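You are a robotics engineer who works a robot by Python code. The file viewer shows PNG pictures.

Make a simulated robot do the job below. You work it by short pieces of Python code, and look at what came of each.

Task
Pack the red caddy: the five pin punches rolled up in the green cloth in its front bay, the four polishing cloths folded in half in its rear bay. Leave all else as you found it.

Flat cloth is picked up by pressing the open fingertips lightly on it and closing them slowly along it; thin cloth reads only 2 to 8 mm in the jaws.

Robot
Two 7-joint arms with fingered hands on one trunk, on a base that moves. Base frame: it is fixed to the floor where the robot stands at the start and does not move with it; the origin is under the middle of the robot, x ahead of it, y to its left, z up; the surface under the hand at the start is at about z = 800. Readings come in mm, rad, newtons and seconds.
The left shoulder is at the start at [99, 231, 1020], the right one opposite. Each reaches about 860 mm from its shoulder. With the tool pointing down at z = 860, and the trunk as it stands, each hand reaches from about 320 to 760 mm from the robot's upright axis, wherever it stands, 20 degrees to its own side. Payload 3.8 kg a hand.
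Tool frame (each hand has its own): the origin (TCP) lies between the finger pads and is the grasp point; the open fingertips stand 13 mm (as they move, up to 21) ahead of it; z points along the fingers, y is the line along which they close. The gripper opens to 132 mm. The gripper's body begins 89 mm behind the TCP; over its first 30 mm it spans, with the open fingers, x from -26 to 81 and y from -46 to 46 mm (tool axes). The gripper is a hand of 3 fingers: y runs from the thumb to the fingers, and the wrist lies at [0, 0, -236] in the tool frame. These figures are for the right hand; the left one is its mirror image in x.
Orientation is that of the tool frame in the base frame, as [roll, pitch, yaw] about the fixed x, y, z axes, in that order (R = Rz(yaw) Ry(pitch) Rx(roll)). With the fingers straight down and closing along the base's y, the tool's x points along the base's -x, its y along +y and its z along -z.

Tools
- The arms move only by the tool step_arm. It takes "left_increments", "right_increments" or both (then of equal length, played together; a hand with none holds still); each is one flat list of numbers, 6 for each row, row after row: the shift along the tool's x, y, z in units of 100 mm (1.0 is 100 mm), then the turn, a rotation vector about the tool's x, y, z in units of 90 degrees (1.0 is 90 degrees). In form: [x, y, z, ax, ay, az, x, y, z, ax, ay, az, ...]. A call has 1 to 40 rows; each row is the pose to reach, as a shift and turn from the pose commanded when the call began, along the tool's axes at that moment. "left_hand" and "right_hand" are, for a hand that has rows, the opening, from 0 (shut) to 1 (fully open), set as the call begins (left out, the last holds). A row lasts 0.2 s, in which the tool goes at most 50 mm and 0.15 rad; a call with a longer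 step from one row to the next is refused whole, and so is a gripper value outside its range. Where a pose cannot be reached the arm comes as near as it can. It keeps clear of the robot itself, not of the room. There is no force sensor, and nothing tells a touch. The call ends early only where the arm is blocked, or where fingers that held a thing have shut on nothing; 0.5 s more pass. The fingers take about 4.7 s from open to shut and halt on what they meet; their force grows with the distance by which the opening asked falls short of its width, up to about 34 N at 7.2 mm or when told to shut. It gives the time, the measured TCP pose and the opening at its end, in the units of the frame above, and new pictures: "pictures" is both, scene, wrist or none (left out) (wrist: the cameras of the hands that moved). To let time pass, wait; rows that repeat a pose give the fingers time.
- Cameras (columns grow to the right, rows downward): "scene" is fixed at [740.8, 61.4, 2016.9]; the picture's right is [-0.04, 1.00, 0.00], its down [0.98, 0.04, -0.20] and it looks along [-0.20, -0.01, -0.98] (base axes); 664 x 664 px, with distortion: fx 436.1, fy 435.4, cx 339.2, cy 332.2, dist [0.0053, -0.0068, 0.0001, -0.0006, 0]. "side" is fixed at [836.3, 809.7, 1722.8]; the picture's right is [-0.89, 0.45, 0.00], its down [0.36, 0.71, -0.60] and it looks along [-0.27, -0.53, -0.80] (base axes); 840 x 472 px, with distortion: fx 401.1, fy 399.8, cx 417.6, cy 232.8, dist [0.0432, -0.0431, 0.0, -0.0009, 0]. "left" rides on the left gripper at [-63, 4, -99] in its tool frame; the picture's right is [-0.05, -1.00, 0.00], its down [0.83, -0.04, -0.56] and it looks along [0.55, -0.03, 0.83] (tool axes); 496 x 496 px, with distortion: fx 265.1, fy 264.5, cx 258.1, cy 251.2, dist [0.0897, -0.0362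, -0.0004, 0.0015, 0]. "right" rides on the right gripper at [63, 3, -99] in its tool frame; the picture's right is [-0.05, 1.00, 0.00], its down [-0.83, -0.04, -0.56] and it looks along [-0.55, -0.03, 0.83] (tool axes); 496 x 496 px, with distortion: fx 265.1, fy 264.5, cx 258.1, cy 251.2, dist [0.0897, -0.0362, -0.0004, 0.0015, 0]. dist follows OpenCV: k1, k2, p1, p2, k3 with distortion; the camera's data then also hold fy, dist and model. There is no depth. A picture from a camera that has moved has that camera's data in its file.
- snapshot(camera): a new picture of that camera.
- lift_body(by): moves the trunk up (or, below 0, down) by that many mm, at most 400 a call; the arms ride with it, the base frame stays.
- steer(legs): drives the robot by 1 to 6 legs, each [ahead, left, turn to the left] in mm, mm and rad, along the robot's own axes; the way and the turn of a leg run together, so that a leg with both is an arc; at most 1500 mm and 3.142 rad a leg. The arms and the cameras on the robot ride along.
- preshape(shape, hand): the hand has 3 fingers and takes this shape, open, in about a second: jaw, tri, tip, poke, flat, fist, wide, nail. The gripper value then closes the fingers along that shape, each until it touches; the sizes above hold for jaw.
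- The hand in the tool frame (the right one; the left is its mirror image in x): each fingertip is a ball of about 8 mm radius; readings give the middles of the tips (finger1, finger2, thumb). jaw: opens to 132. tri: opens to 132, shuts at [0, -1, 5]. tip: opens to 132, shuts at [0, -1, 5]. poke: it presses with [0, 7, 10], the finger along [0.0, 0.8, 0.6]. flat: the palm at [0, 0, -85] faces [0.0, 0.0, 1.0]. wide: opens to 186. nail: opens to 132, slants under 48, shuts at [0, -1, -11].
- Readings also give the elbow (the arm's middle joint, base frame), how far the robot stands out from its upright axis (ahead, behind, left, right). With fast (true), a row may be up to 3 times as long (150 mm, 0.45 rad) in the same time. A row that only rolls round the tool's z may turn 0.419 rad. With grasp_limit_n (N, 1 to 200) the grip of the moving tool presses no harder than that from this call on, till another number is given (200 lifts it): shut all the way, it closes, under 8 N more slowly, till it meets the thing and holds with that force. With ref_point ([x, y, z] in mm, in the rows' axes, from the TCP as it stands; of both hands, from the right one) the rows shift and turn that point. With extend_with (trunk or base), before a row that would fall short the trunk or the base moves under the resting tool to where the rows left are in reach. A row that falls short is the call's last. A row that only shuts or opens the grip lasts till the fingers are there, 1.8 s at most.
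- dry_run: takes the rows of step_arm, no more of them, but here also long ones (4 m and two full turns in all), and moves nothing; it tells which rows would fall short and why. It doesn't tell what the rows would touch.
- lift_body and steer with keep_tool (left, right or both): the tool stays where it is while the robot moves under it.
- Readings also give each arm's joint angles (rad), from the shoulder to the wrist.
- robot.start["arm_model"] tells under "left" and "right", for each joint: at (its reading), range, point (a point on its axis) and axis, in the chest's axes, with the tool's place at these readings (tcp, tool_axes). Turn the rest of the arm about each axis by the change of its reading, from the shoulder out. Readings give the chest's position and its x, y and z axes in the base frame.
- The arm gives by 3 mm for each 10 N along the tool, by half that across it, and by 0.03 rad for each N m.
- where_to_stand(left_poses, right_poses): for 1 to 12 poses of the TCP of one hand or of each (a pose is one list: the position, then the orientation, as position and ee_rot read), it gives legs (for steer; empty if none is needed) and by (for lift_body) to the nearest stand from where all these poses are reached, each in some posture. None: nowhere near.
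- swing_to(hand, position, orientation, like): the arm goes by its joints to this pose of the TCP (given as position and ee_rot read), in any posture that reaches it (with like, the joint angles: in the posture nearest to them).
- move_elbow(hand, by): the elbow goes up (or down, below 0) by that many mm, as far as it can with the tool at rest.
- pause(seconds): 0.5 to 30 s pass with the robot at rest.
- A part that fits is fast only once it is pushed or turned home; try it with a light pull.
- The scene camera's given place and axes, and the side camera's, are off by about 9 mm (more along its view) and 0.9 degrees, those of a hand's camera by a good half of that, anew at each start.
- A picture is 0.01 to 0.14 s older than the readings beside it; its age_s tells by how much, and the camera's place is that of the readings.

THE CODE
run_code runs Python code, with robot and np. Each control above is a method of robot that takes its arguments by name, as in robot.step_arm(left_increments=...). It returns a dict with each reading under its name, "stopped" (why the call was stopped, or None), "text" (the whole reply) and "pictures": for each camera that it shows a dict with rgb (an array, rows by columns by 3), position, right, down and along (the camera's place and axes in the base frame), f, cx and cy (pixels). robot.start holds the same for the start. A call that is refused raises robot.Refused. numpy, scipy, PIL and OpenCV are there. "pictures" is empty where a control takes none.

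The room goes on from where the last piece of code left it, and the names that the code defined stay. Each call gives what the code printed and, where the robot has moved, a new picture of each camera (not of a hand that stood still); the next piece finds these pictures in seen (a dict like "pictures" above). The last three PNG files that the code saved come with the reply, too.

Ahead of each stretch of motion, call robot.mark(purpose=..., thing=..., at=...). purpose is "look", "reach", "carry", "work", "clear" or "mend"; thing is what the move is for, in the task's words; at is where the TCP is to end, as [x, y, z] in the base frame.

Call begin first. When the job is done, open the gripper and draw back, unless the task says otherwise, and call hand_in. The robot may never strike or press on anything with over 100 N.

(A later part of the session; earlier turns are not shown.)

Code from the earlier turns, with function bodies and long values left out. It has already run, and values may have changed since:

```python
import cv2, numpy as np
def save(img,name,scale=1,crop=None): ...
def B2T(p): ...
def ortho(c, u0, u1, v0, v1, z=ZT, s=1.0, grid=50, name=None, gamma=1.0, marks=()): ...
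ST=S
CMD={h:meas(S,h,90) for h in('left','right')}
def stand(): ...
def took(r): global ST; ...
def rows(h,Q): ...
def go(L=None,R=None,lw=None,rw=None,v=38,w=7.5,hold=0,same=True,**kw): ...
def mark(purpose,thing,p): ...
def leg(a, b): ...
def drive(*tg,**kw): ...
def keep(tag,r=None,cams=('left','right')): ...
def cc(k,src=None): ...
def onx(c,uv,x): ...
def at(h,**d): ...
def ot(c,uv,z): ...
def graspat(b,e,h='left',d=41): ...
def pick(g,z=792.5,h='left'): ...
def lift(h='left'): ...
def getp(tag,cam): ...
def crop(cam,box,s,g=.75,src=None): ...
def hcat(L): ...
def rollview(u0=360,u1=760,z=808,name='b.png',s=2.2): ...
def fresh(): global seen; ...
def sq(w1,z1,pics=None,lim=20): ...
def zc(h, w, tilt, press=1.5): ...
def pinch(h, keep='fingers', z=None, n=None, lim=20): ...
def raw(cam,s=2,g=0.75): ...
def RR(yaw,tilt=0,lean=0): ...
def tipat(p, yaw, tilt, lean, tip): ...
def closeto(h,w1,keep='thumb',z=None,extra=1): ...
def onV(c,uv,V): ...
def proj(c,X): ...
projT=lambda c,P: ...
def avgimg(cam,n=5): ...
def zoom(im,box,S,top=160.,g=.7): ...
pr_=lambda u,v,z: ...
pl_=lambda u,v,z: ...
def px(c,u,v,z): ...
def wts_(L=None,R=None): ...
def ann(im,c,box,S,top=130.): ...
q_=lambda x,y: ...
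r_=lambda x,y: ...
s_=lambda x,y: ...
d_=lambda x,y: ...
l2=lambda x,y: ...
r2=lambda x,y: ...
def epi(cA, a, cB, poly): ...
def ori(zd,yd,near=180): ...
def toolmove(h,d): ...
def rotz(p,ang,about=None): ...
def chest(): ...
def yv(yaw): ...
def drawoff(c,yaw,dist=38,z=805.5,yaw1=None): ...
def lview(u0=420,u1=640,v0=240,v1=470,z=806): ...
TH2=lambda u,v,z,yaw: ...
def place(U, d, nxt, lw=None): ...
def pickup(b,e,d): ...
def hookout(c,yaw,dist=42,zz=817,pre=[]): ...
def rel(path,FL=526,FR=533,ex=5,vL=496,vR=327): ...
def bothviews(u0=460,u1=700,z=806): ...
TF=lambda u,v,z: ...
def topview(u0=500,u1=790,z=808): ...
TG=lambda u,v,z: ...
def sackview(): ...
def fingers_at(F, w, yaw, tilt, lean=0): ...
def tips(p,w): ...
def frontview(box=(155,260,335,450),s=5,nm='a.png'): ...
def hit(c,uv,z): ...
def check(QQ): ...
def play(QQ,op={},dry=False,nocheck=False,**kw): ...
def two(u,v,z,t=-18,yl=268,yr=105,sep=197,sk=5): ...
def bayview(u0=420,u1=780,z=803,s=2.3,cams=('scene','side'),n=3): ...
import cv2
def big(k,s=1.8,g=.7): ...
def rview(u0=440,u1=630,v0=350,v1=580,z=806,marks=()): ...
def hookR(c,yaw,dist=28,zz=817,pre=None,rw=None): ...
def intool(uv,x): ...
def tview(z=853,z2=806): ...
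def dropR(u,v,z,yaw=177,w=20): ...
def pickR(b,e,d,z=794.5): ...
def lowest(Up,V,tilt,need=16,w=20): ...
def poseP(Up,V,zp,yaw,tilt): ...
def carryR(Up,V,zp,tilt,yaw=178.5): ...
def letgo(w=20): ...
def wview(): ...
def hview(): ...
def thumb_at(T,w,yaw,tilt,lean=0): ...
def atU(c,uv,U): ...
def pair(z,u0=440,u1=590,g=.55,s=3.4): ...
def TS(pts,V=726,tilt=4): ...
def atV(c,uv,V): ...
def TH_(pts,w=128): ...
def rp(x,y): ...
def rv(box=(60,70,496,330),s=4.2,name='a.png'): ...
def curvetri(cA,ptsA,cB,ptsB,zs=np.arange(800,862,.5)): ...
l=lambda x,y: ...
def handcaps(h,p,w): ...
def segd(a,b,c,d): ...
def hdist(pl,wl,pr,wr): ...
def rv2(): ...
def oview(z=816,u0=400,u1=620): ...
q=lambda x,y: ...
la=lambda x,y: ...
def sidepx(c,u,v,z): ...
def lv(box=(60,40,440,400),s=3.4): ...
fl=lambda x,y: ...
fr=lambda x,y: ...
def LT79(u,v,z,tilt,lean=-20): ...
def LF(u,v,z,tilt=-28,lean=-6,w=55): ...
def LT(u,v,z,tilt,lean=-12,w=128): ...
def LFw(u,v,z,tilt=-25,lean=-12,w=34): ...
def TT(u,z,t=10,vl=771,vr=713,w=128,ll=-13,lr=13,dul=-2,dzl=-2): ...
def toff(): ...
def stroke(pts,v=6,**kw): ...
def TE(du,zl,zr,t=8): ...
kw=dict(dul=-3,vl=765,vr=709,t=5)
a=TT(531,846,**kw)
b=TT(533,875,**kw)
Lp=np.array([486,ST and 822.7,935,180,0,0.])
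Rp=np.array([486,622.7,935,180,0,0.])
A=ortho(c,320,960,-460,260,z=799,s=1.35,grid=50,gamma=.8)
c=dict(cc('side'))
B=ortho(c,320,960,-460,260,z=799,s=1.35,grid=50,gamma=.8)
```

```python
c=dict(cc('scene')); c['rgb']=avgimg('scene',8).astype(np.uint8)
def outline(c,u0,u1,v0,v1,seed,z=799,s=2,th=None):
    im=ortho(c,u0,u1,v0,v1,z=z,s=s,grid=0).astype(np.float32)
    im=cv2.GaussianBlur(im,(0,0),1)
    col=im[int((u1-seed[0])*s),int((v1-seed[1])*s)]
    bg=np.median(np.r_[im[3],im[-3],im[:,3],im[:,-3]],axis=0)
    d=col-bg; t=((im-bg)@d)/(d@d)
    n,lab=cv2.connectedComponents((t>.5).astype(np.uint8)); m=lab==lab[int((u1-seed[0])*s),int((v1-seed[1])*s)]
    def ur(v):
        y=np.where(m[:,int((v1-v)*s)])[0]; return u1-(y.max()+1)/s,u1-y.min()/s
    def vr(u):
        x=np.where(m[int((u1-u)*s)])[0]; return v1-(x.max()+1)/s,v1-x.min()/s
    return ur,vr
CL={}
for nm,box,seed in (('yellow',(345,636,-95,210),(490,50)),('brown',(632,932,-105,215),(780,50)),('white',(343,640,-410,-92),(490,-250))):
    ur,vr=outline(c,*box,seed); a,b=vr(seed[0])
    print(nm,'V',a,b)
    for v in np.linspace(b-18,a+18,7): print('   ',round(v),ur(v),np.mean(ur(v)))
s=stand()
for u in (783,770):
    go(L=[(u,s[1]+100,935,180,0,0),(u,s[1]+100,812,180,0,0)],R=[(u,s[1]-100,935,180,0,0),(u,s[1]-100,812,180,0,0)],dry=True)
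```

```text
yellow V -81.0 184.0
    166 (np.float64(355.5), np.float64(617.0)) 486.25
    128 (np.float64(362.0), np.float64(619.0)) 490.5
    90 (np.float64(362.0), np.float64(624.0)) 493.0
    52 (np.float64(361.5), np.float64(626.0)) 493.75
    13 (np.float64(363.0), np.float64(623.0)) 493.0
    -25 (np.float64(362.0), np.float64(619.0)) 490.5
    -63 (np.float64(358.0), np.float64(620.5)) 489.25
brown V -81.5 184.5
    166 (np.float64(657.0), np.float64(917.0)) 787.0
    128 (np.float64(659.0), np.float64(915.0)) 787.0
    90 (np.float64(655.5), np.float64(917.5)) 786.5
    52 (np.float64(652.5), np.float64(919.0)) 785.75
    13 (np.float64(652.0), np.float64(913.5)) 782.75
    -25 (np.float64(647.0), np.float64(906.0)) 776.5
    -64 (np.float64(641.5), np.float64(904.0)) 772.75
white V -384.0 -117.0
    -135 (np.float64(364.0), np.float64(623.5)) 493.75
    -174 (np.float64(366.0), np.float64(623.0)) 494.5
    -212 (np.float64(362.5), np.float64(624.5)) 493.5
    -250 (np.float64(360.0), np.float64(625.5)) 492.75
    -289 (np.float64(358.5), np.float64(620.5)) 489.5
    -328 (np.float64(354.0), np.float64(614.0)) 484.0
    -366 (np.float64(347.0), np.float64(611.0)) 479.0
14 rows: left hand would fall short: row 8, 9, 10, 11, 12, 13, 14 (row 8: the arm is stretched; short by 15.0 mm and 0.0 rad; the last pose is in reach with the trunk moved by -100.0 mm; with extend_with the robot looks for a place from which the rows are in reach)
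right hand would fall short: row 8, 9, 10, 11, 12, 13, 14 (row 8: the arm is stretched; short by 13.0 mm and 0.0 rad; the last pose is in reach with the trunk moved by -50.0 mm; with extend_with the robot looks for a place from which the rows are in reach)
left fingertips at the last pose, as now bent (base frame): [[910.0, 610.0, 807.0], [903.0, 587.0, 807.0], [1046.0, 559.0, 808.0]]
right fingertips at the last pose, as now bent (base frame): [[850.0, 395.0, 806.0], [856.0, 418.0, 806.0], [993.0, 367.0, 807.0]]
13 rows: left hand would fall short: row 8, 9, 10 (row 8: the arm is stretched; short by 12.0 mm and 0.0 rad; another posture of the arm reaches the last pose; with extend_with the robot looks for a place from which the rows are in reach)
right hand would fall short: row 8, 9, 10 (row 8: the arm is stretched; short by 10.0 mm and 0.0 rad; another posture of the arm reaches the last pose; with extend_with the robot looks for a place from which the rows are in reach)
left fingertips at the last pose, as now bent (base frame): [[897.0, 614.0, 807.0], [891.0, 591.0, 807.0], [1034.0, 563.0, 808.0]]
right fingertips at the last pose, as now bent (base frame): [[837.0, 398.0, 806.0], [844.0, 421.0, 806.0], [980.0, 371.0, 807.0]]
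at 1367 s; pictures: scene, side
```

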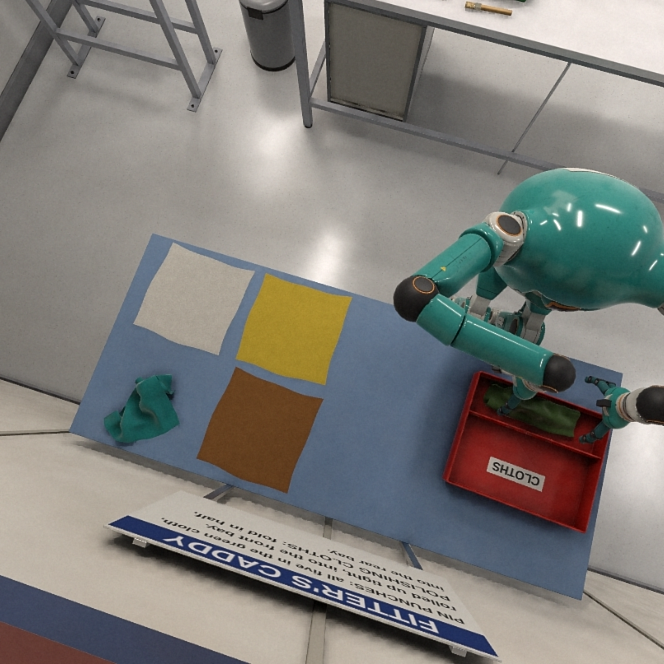

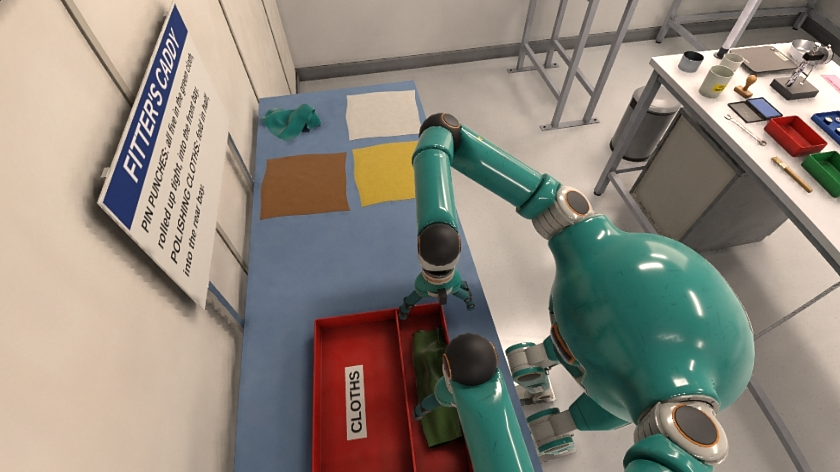

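```python
A=avgimg('side',6).astype(np.uint8); B=avgimg('scene',6).astype(np.uint8); src={'side':{'rgb':A},'scene':{'rgb':B}}
save(hcat([crop('side',(470,250,660,472),4.5,g=.7,src=src),crop('scene',(420,240,640,400),4.5,g=.7,src=src)]),'a.png')
cs=cc('side'); 
for uv in ((507,350),(530,430),(508,375),(527,455)):
    print(uv,[ot(cs,uv,z) for z in (50,150,250)])
for uv in ((550,320),(552,340),(560,360)):
    print(uv,[ot(cs,uv,z) for z in (800,900,1000)])
print(B2T(ST['chest position']), ST['chest axes'], robot.start['stands out'], robot.start['chest position'])
print(robot.start['text'][:1500])
```

```text
(507, 350) [array([118. , 456.6,  50. ]), array([146.3, 488.9, 150. ]), array([174.5, 521.1, 250. ])]
(530, 430) [array([132.9, 767.5,  50. ]), array([160.3, 781.1, 150. ]), array([187.7, 794.8, 250. ])]
(508, 375) [array([147.8, 557. ,  50. ]), array([174.3, 583.3, 150. ]), array([200.8, 609.5, 250. ])]
(527, 455) [array([173.2, 844.1,  50. ]), array([198.1, 853.2, 150. ]), array([223.1, 862.3, 250. ])]
(550, 320) [array([202.9, 646.7, 800. ]), array([244.9, 684.6, 900. ]), array([ 287. ,  722.4, 1000. ])]
(552, 340) [array([217.9, 695.6, 800. ]), array([258.3, 728.1, 900. ]), array([ 298.7,  760.7, 1000. ])]
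(560, 360) [array([218.6, 744. , 800. ]), array([258.9, 771.3, 900. ]), array([ 299.3,  798.7, 1000. ])]
[ 123.56451388  724.8001248  1002.7       ] [[0.8128, -0.2267, -0.5366], [0.2687, 0.9632, -0.0001], [0.5169, -0.1441, 0.8439]] [540.0, 290.0, 570.0, 450.0] [54.7, 0.1, 1003.9]
time: 0.0
left_position: [456.4, 315.0, 1006.0]
left_ee_rot: [-3.138, -0.002, 3.133]
left_width: 131.8
left_shape: jaw
left_fingertips: [[-11.8, 73.9, 4.7], [12.2, 74.3, 4.7], [-0.1, -74.9, 4.4]]
left_joint angles: [2.677, 1.625, -1.609, 1.81, -1.093, 1.852, -0.799]
left_elbow: [237.1, 495.1, 1146.1]
right_position: [428.8, -109.4, 983.5]
right_ee_rot: [-3.14, 0.007, 3.133]
right_width: 131.8
right_shape: jaw
right_fingertips: [[12.2, 73.6, 5.3], [-12.4, 73.8, 5.5], [0.2, -74.5, 4.1]]
right_joint angles: [2.529, 1.159, -1.337, 1.923, 2.094, -1.719, -0.195]
right_elbow: [343.2, -390.0, 1161.1]
trunk travel left (down, up): [-302.0, 179.0]
robot x, y, heading: [-3.5, -0.3, 0.0]
stands out: [540.0, 290.0, 570.0, 450.0]
chest position: [54.7, 0.1, 1003.9]
chest axes: [[0.8446, 0.0, -0.5355], [0.0, 1.0, 0.0], [0.5355, 0.0, 0.8446]]
at 1367 s; pictures: a.png
```

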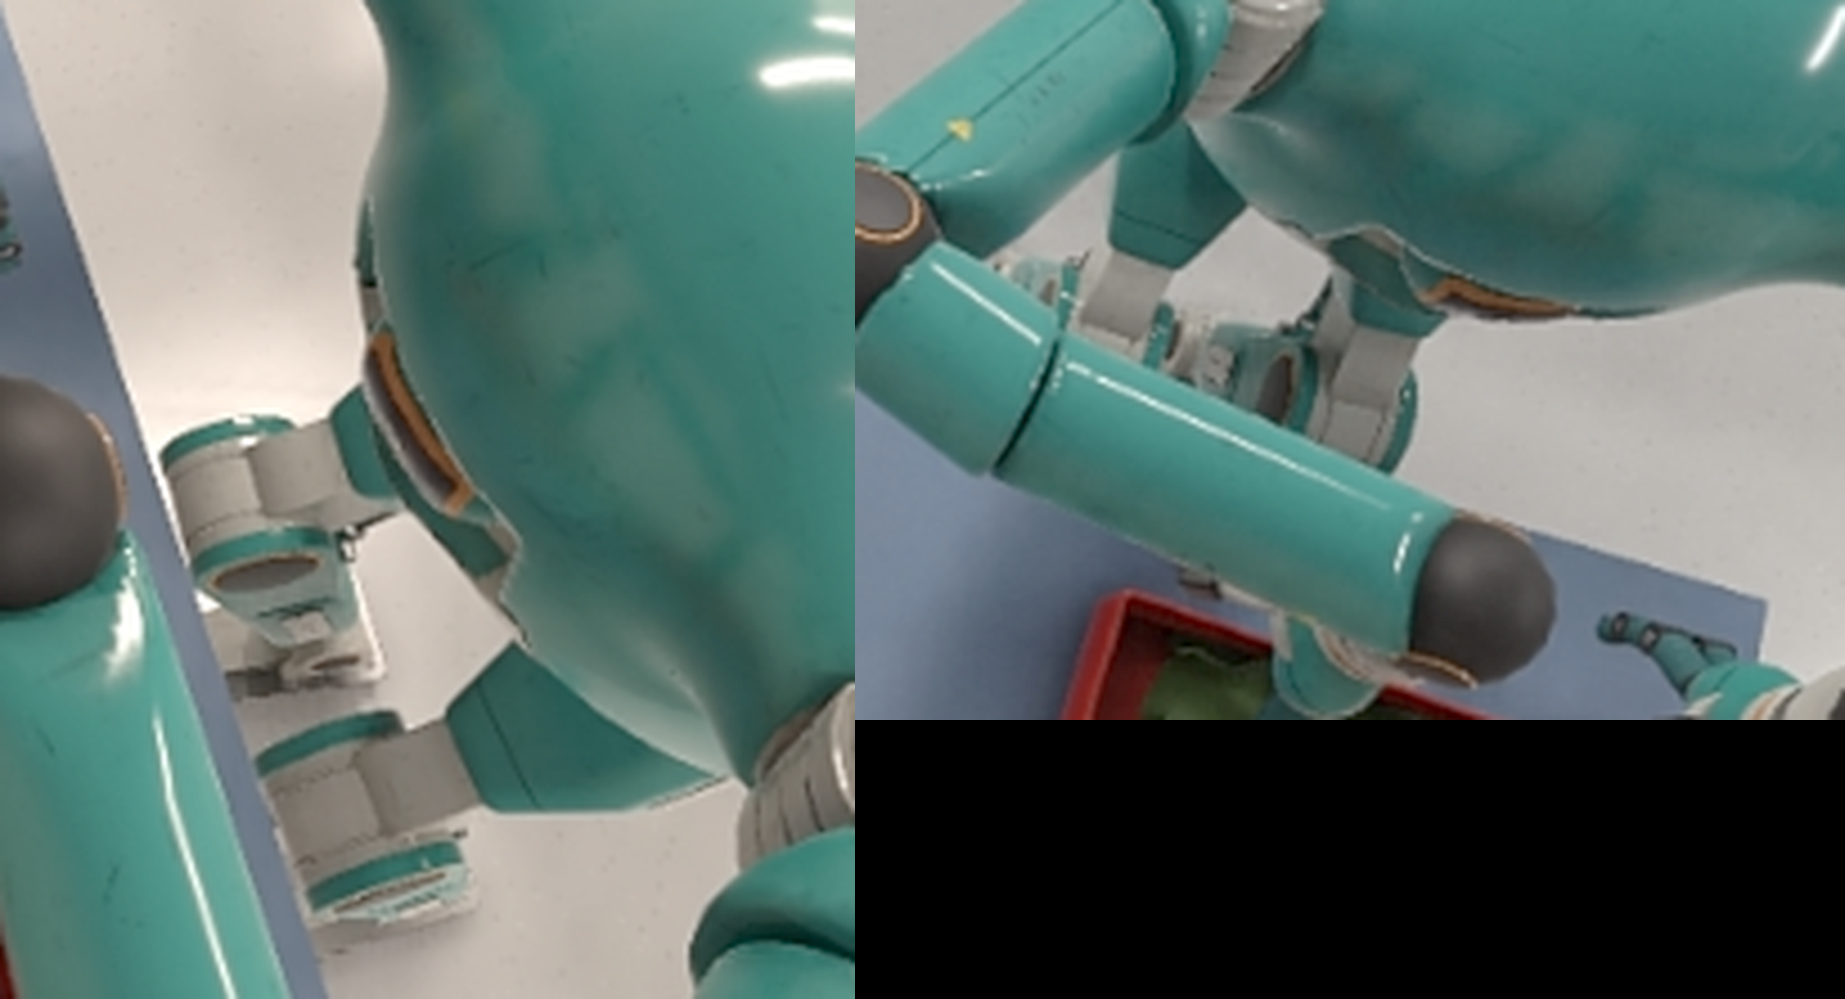

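```python
mark('reach','yellow polishing cloth',(505,-48,935))
r=drive((88,52,0))
fresh()
save(hcat([ortho(cc(h),330,650,-110,220,z=799,s=2.8,grid=20,gamma=.8) for h in ('left','right')]),'a.png')
```

```text
stand [86.  46.7  0. ]
t 1373.4 stopped None
  left [506.2 145.7 935.2 180.2  -0.2   0.1] off [0. 0. 0. 0. 0. 0.] w 126.5 tips [[-12.0, 71.7, 5.9], [11.8, 72.6, 4.6], [0.0, -73.3, 4.5]]
  right [506.6 -53.  934.  180.3   0.1  -0.1] off [0. 0. 0. 0. 0. 0.] w 128.0 tips [[11.4, 72.0, 4.9], [-12.1, 72.3, 4.9], [0.3, -73.0, 4.0]]
at 1373 s; pictures: scene, right, left, side, a.png
```

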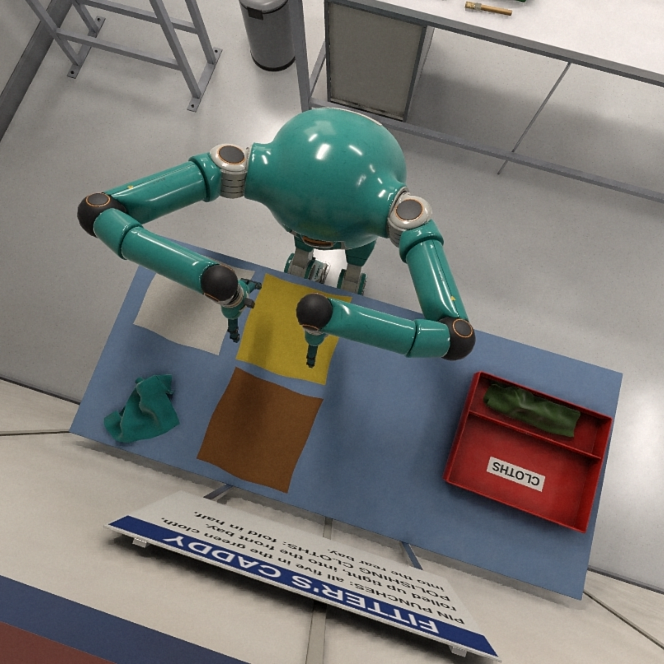

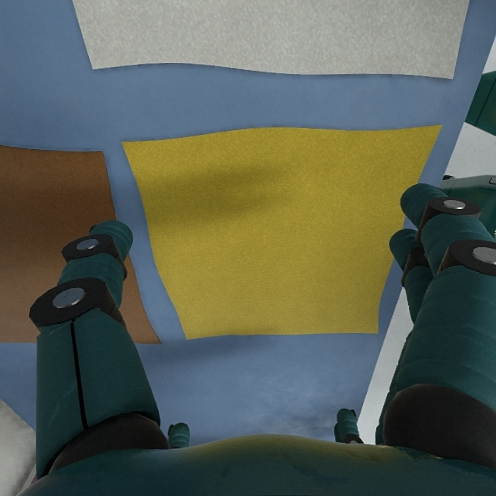

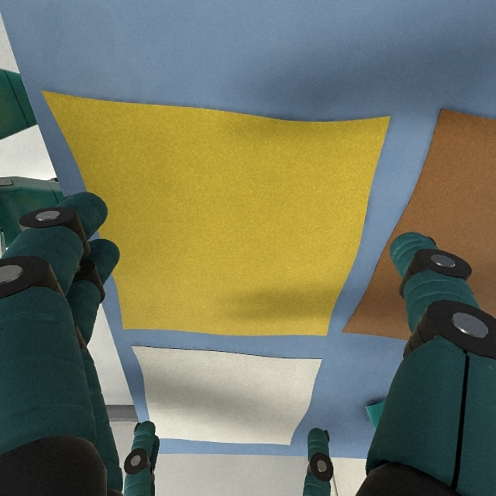

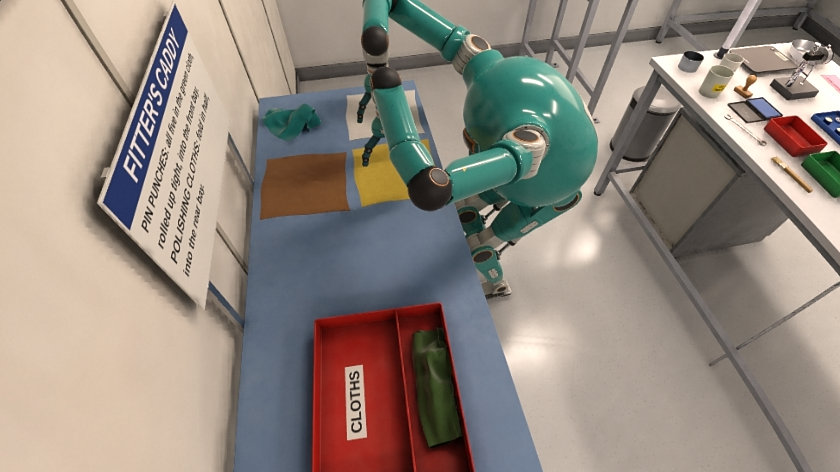

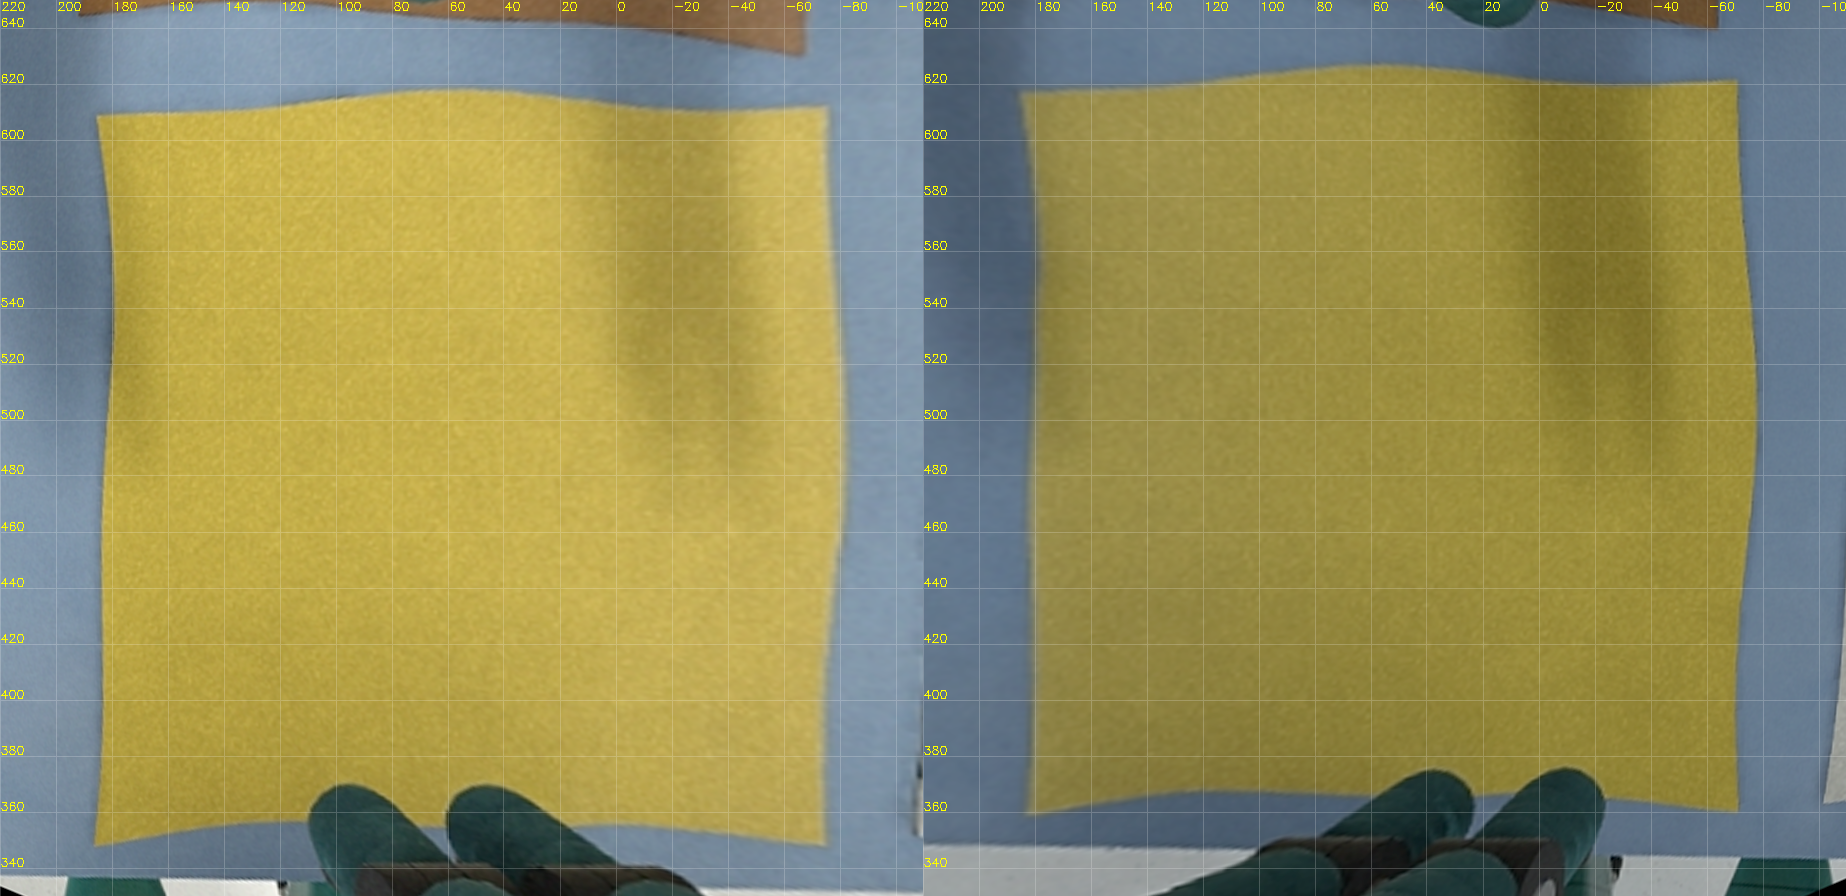

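```python
PL=np.array([482,153,811.4,180,0,0.]); PR=np.array([491.5,-47.5,812.9,180,0,0.])
mark('reach','yellow polishing cloth',PR)
up=lambda p,dz: p+np.array([0,0,dz,0,0,0])
r=go(L=[up(PL,35),up(PL,6),PL],R=[up(PR,35),up(PR,6),PR],lw=30,rw=30,v=8)
fresh(); save(hcat([big('left',1.9,.8),big('right',1.9,.8)]),'a.png')
```

```text
t 1377.2 stopped None
  left [481.1 152.6 814.3 179.9  -0.1   0.1] off [-0.9 -0.4  2.9 -0.1 -0.1  0.1] w 30.1 tips [[-12.1, 22.1, 5.1], [12.5, 22.4, 4.5], [-0.2, -24.0, 3.3]]
  right [491.2 -47.7 814.6 179.9  -0.   -0.1] off [-0.3 -0.2  1.7 -0.1 -0.  -0.1] w 31.3 tips [[12.1, 22.1, 4.8], [-12.5, 23.2, 4.9], [-0.4, -24.1, 3.5]]
at 1377 s; pictures: scene, right, left, side, a.png
```

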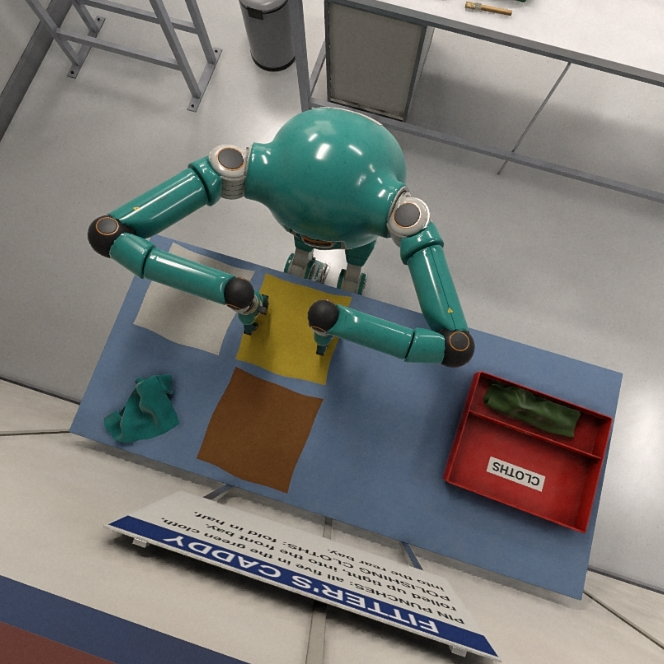

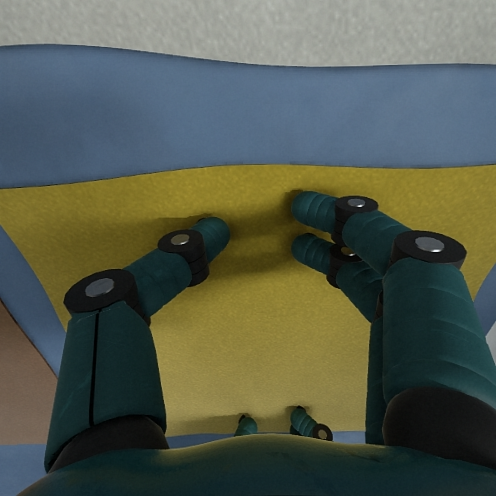

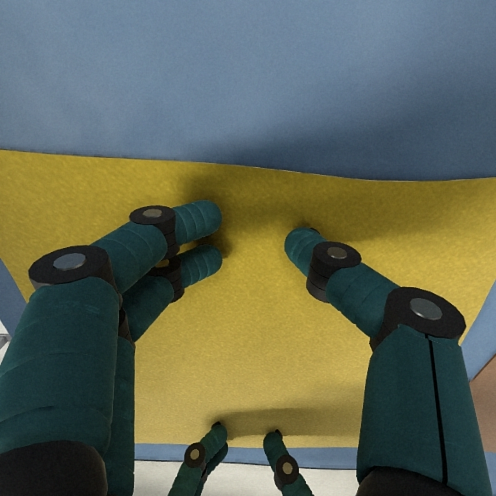

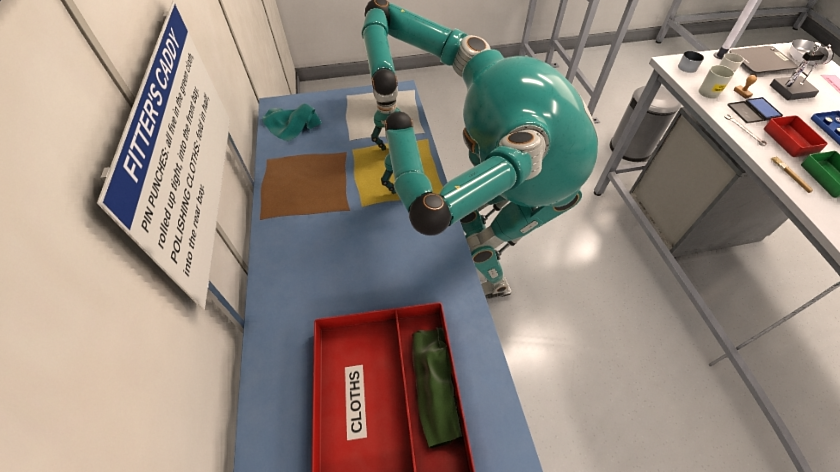

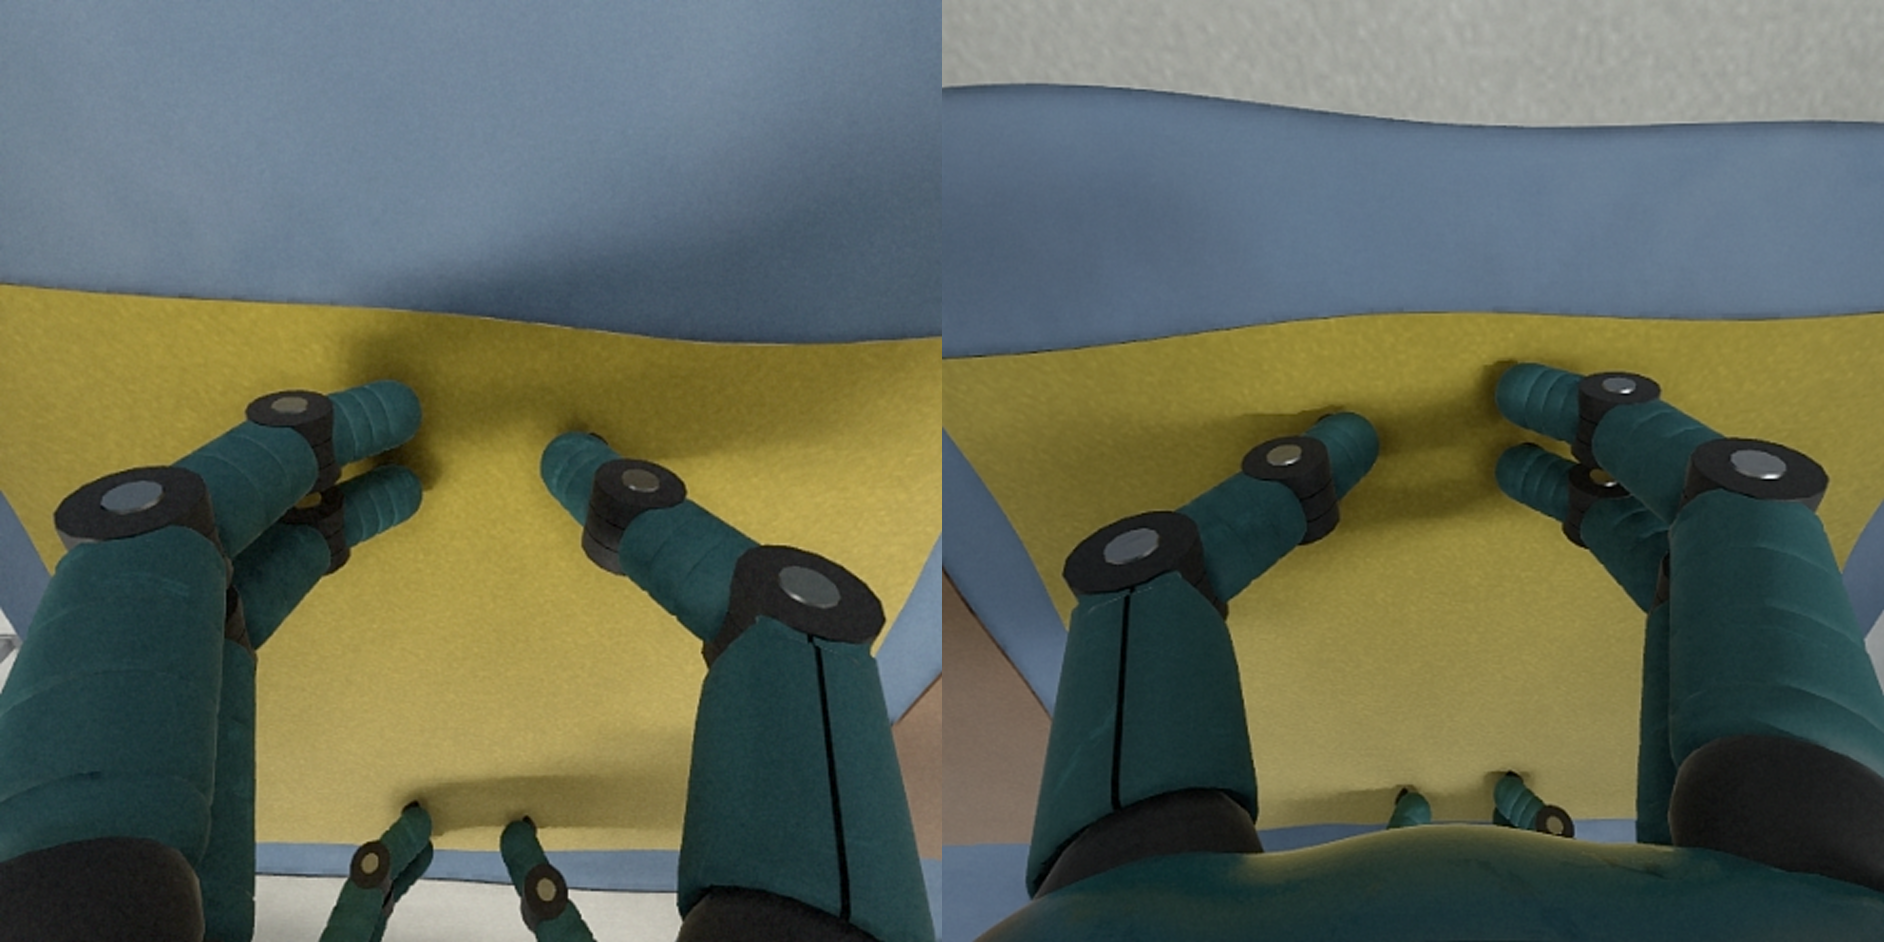

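```python
mark('work','yellow polishing cloth',up(PR,35))
r=play({'left':pinch('left',None,z=812.2,n=6),'right':pinch('right',None,z=812.9,n=6)},{'left':0,'right':0},grasp_limit_n=18)
r=go(L=[at('left',z=848,dv=-1)],R=[at('right',z=848,dv=1)],v=12)
def hv(g=.8,s=1.9):
    fresh(); save(hcat([big('left',s,g),big('right',s,g)]),'a.png')
hv()
```

```text
t 1380.8 stopped None
  left [481.5 151.9 813.7 179.8  -0.3  -0.1] off [-0.5 -1.1  1.5 -0.2 -0.3 -0.1] w 0.0 tips [[-12.5, 5.5, 4.9], [12.3, 3.6, 5.0], [0.4, -7.0, 4.1]]
  right [491.  -46.9 814.8 180.1  -0.    0.1] off [-0.5  0.6  1.9  0.1 -0.   0.1] w 0.0 tips [[12.2, 4.6, 5.9], [-12.2, 2.8, 4.8], [0.8, -9.1, 4.0]]
t 1382.5 stopped None
  left [481.5 151.2 848.  179.8  -0.2   0.1] off [-0.5 -0.8  0.  -0.2 -0.2  0.1] w 0.0 tips [[-12.5, 5.5, 4.9], [12.8, 5.5, 4.6], [0.4, -7.0, 4.1]]
  right [491.4 -46.5 848.2 179.9   0.1  -0.1] off [-0.1  0.   0.2 -0.1  0.1 -0.1] w 0.0 tips [[12.2, 4.6, 5.9], [-12.2, 2.8, 4.8], [0.8, -9.1, 4.0]]
at 1383 s; pictures: scene, right, left, side, a.png
```

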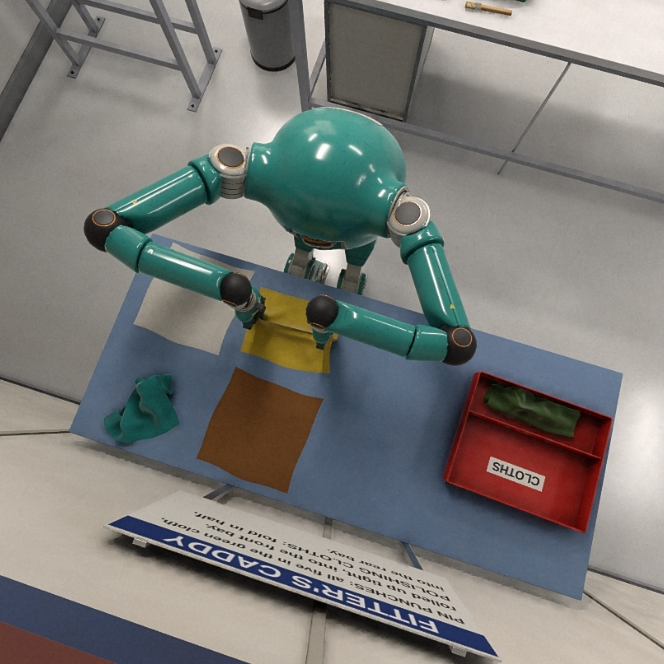

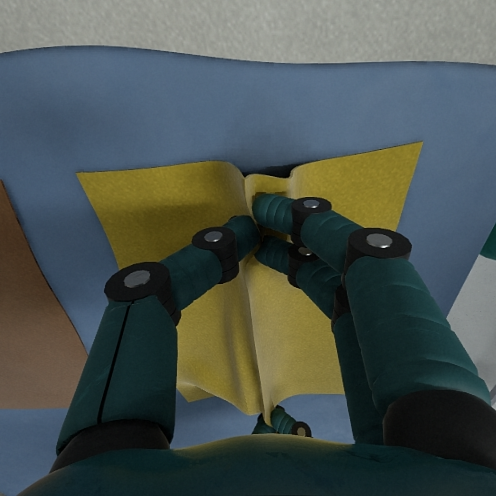

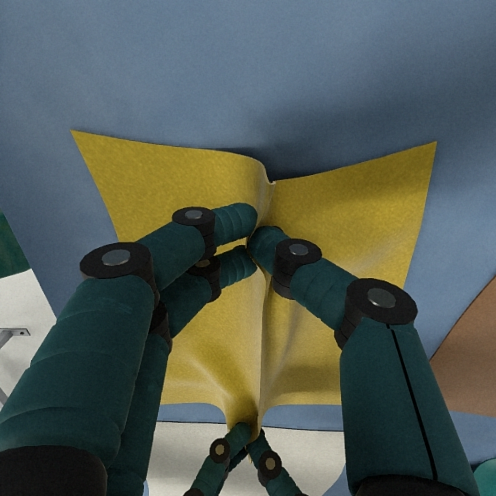

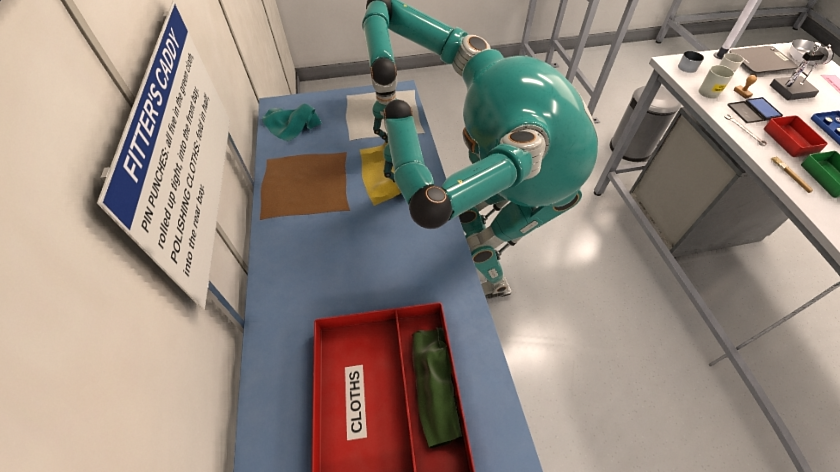

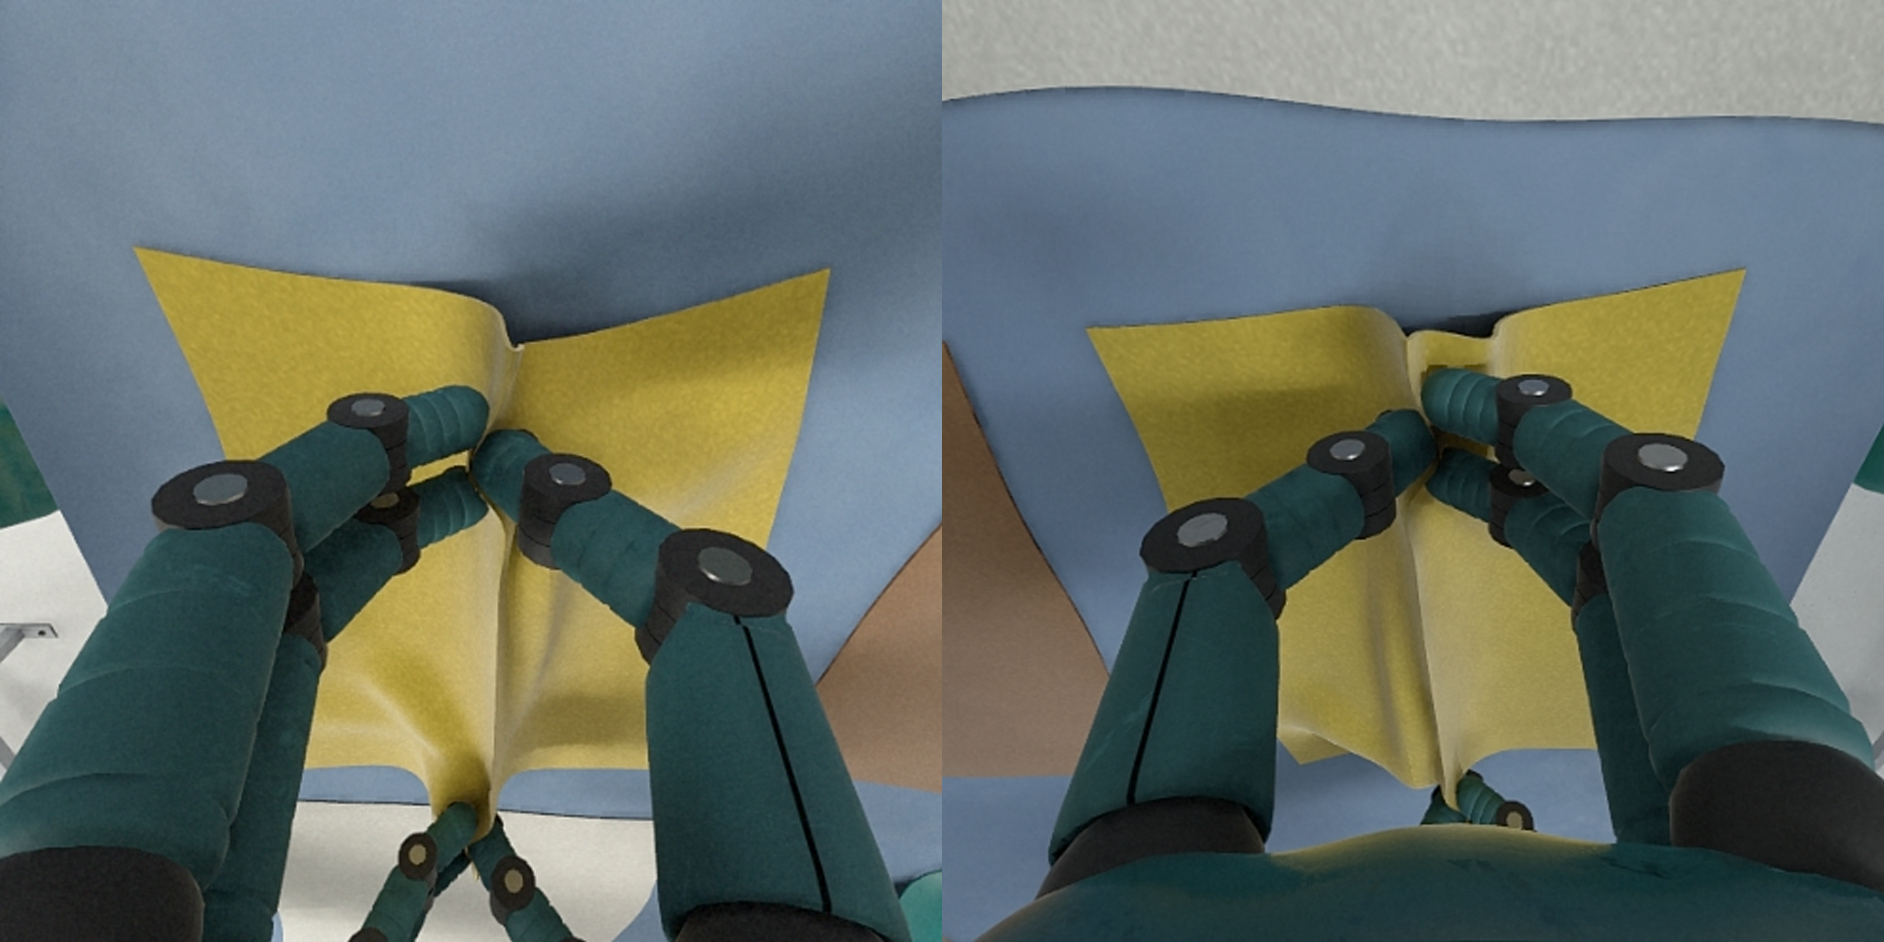

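```python
def both(u,z,t=0,vc=None,sep=198,du=0,yaw=180):
    # du: left minus right in U
    if vc is None: vc=(CMD['left'][1]+CMD['right'][1])/2
    return np.array([u+du/2,vc+sep/2,z,yaw,t,0.]),np.array([u-du/2,vc-sep/2,z,yaw,t,0.])
def go2(W,**k): return go(L=[w[0] for w in W],R=[w[1] for w in W],**k)
W=[both(487,900,du=-9),both(500,965,-2,du=-8),both(610,998,-9,du=-2,yaw=178.5),both(735,995,-15,du=2,yaw=177)]
go2(W,v=26,dry=True)
mark('carry','yellow polishing cloth',(620,645,835))
r=go2(W,v=26)
hv()
A=avgimg('side',3).astype(np.uint8); src={'side':{'rgb':A}}
save(crop('side',(230,60,480,260),5,g=.8,src=src),'b.png')
```

```text
16 rows: every row is in reach
left fingertips at the last pose, as now bent (base frame): [[749.0, -40.0, 989.0], [742.0, -63.0, 988.0], [757.0, -55.0, 992.0]]
right fingertips at the last pose, as now bent (base frame): [[688.0, -254.0, 989.0], [696.0, -232.0, 989.0], [703.0, -247.0, 993.0]]
t 1386.3 stopped None
  left [735.1 151.3 995.  177.  -14.7   0. ] off [-0.9 -0.4  0.   0.   0.3  0. ] w 0.0 tips [[-12.5, 5.5, 4.9], [12.8, 5.5, 4.6], [0.4, -7.0, 4.1]]
  right [733.9 -46.2 995.2 177.  -14.7   0.2] off [-0.1  0.1  0.2 -0.   0.3  0.2] w 0.0 tips [[12.2, 4.6, 5.9], [-12.3, 3.0, 6.2], [0.8, -9.1, 4.0]]
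at 1387 s; pictures: scene, right, left, side, a.png, b.png
```

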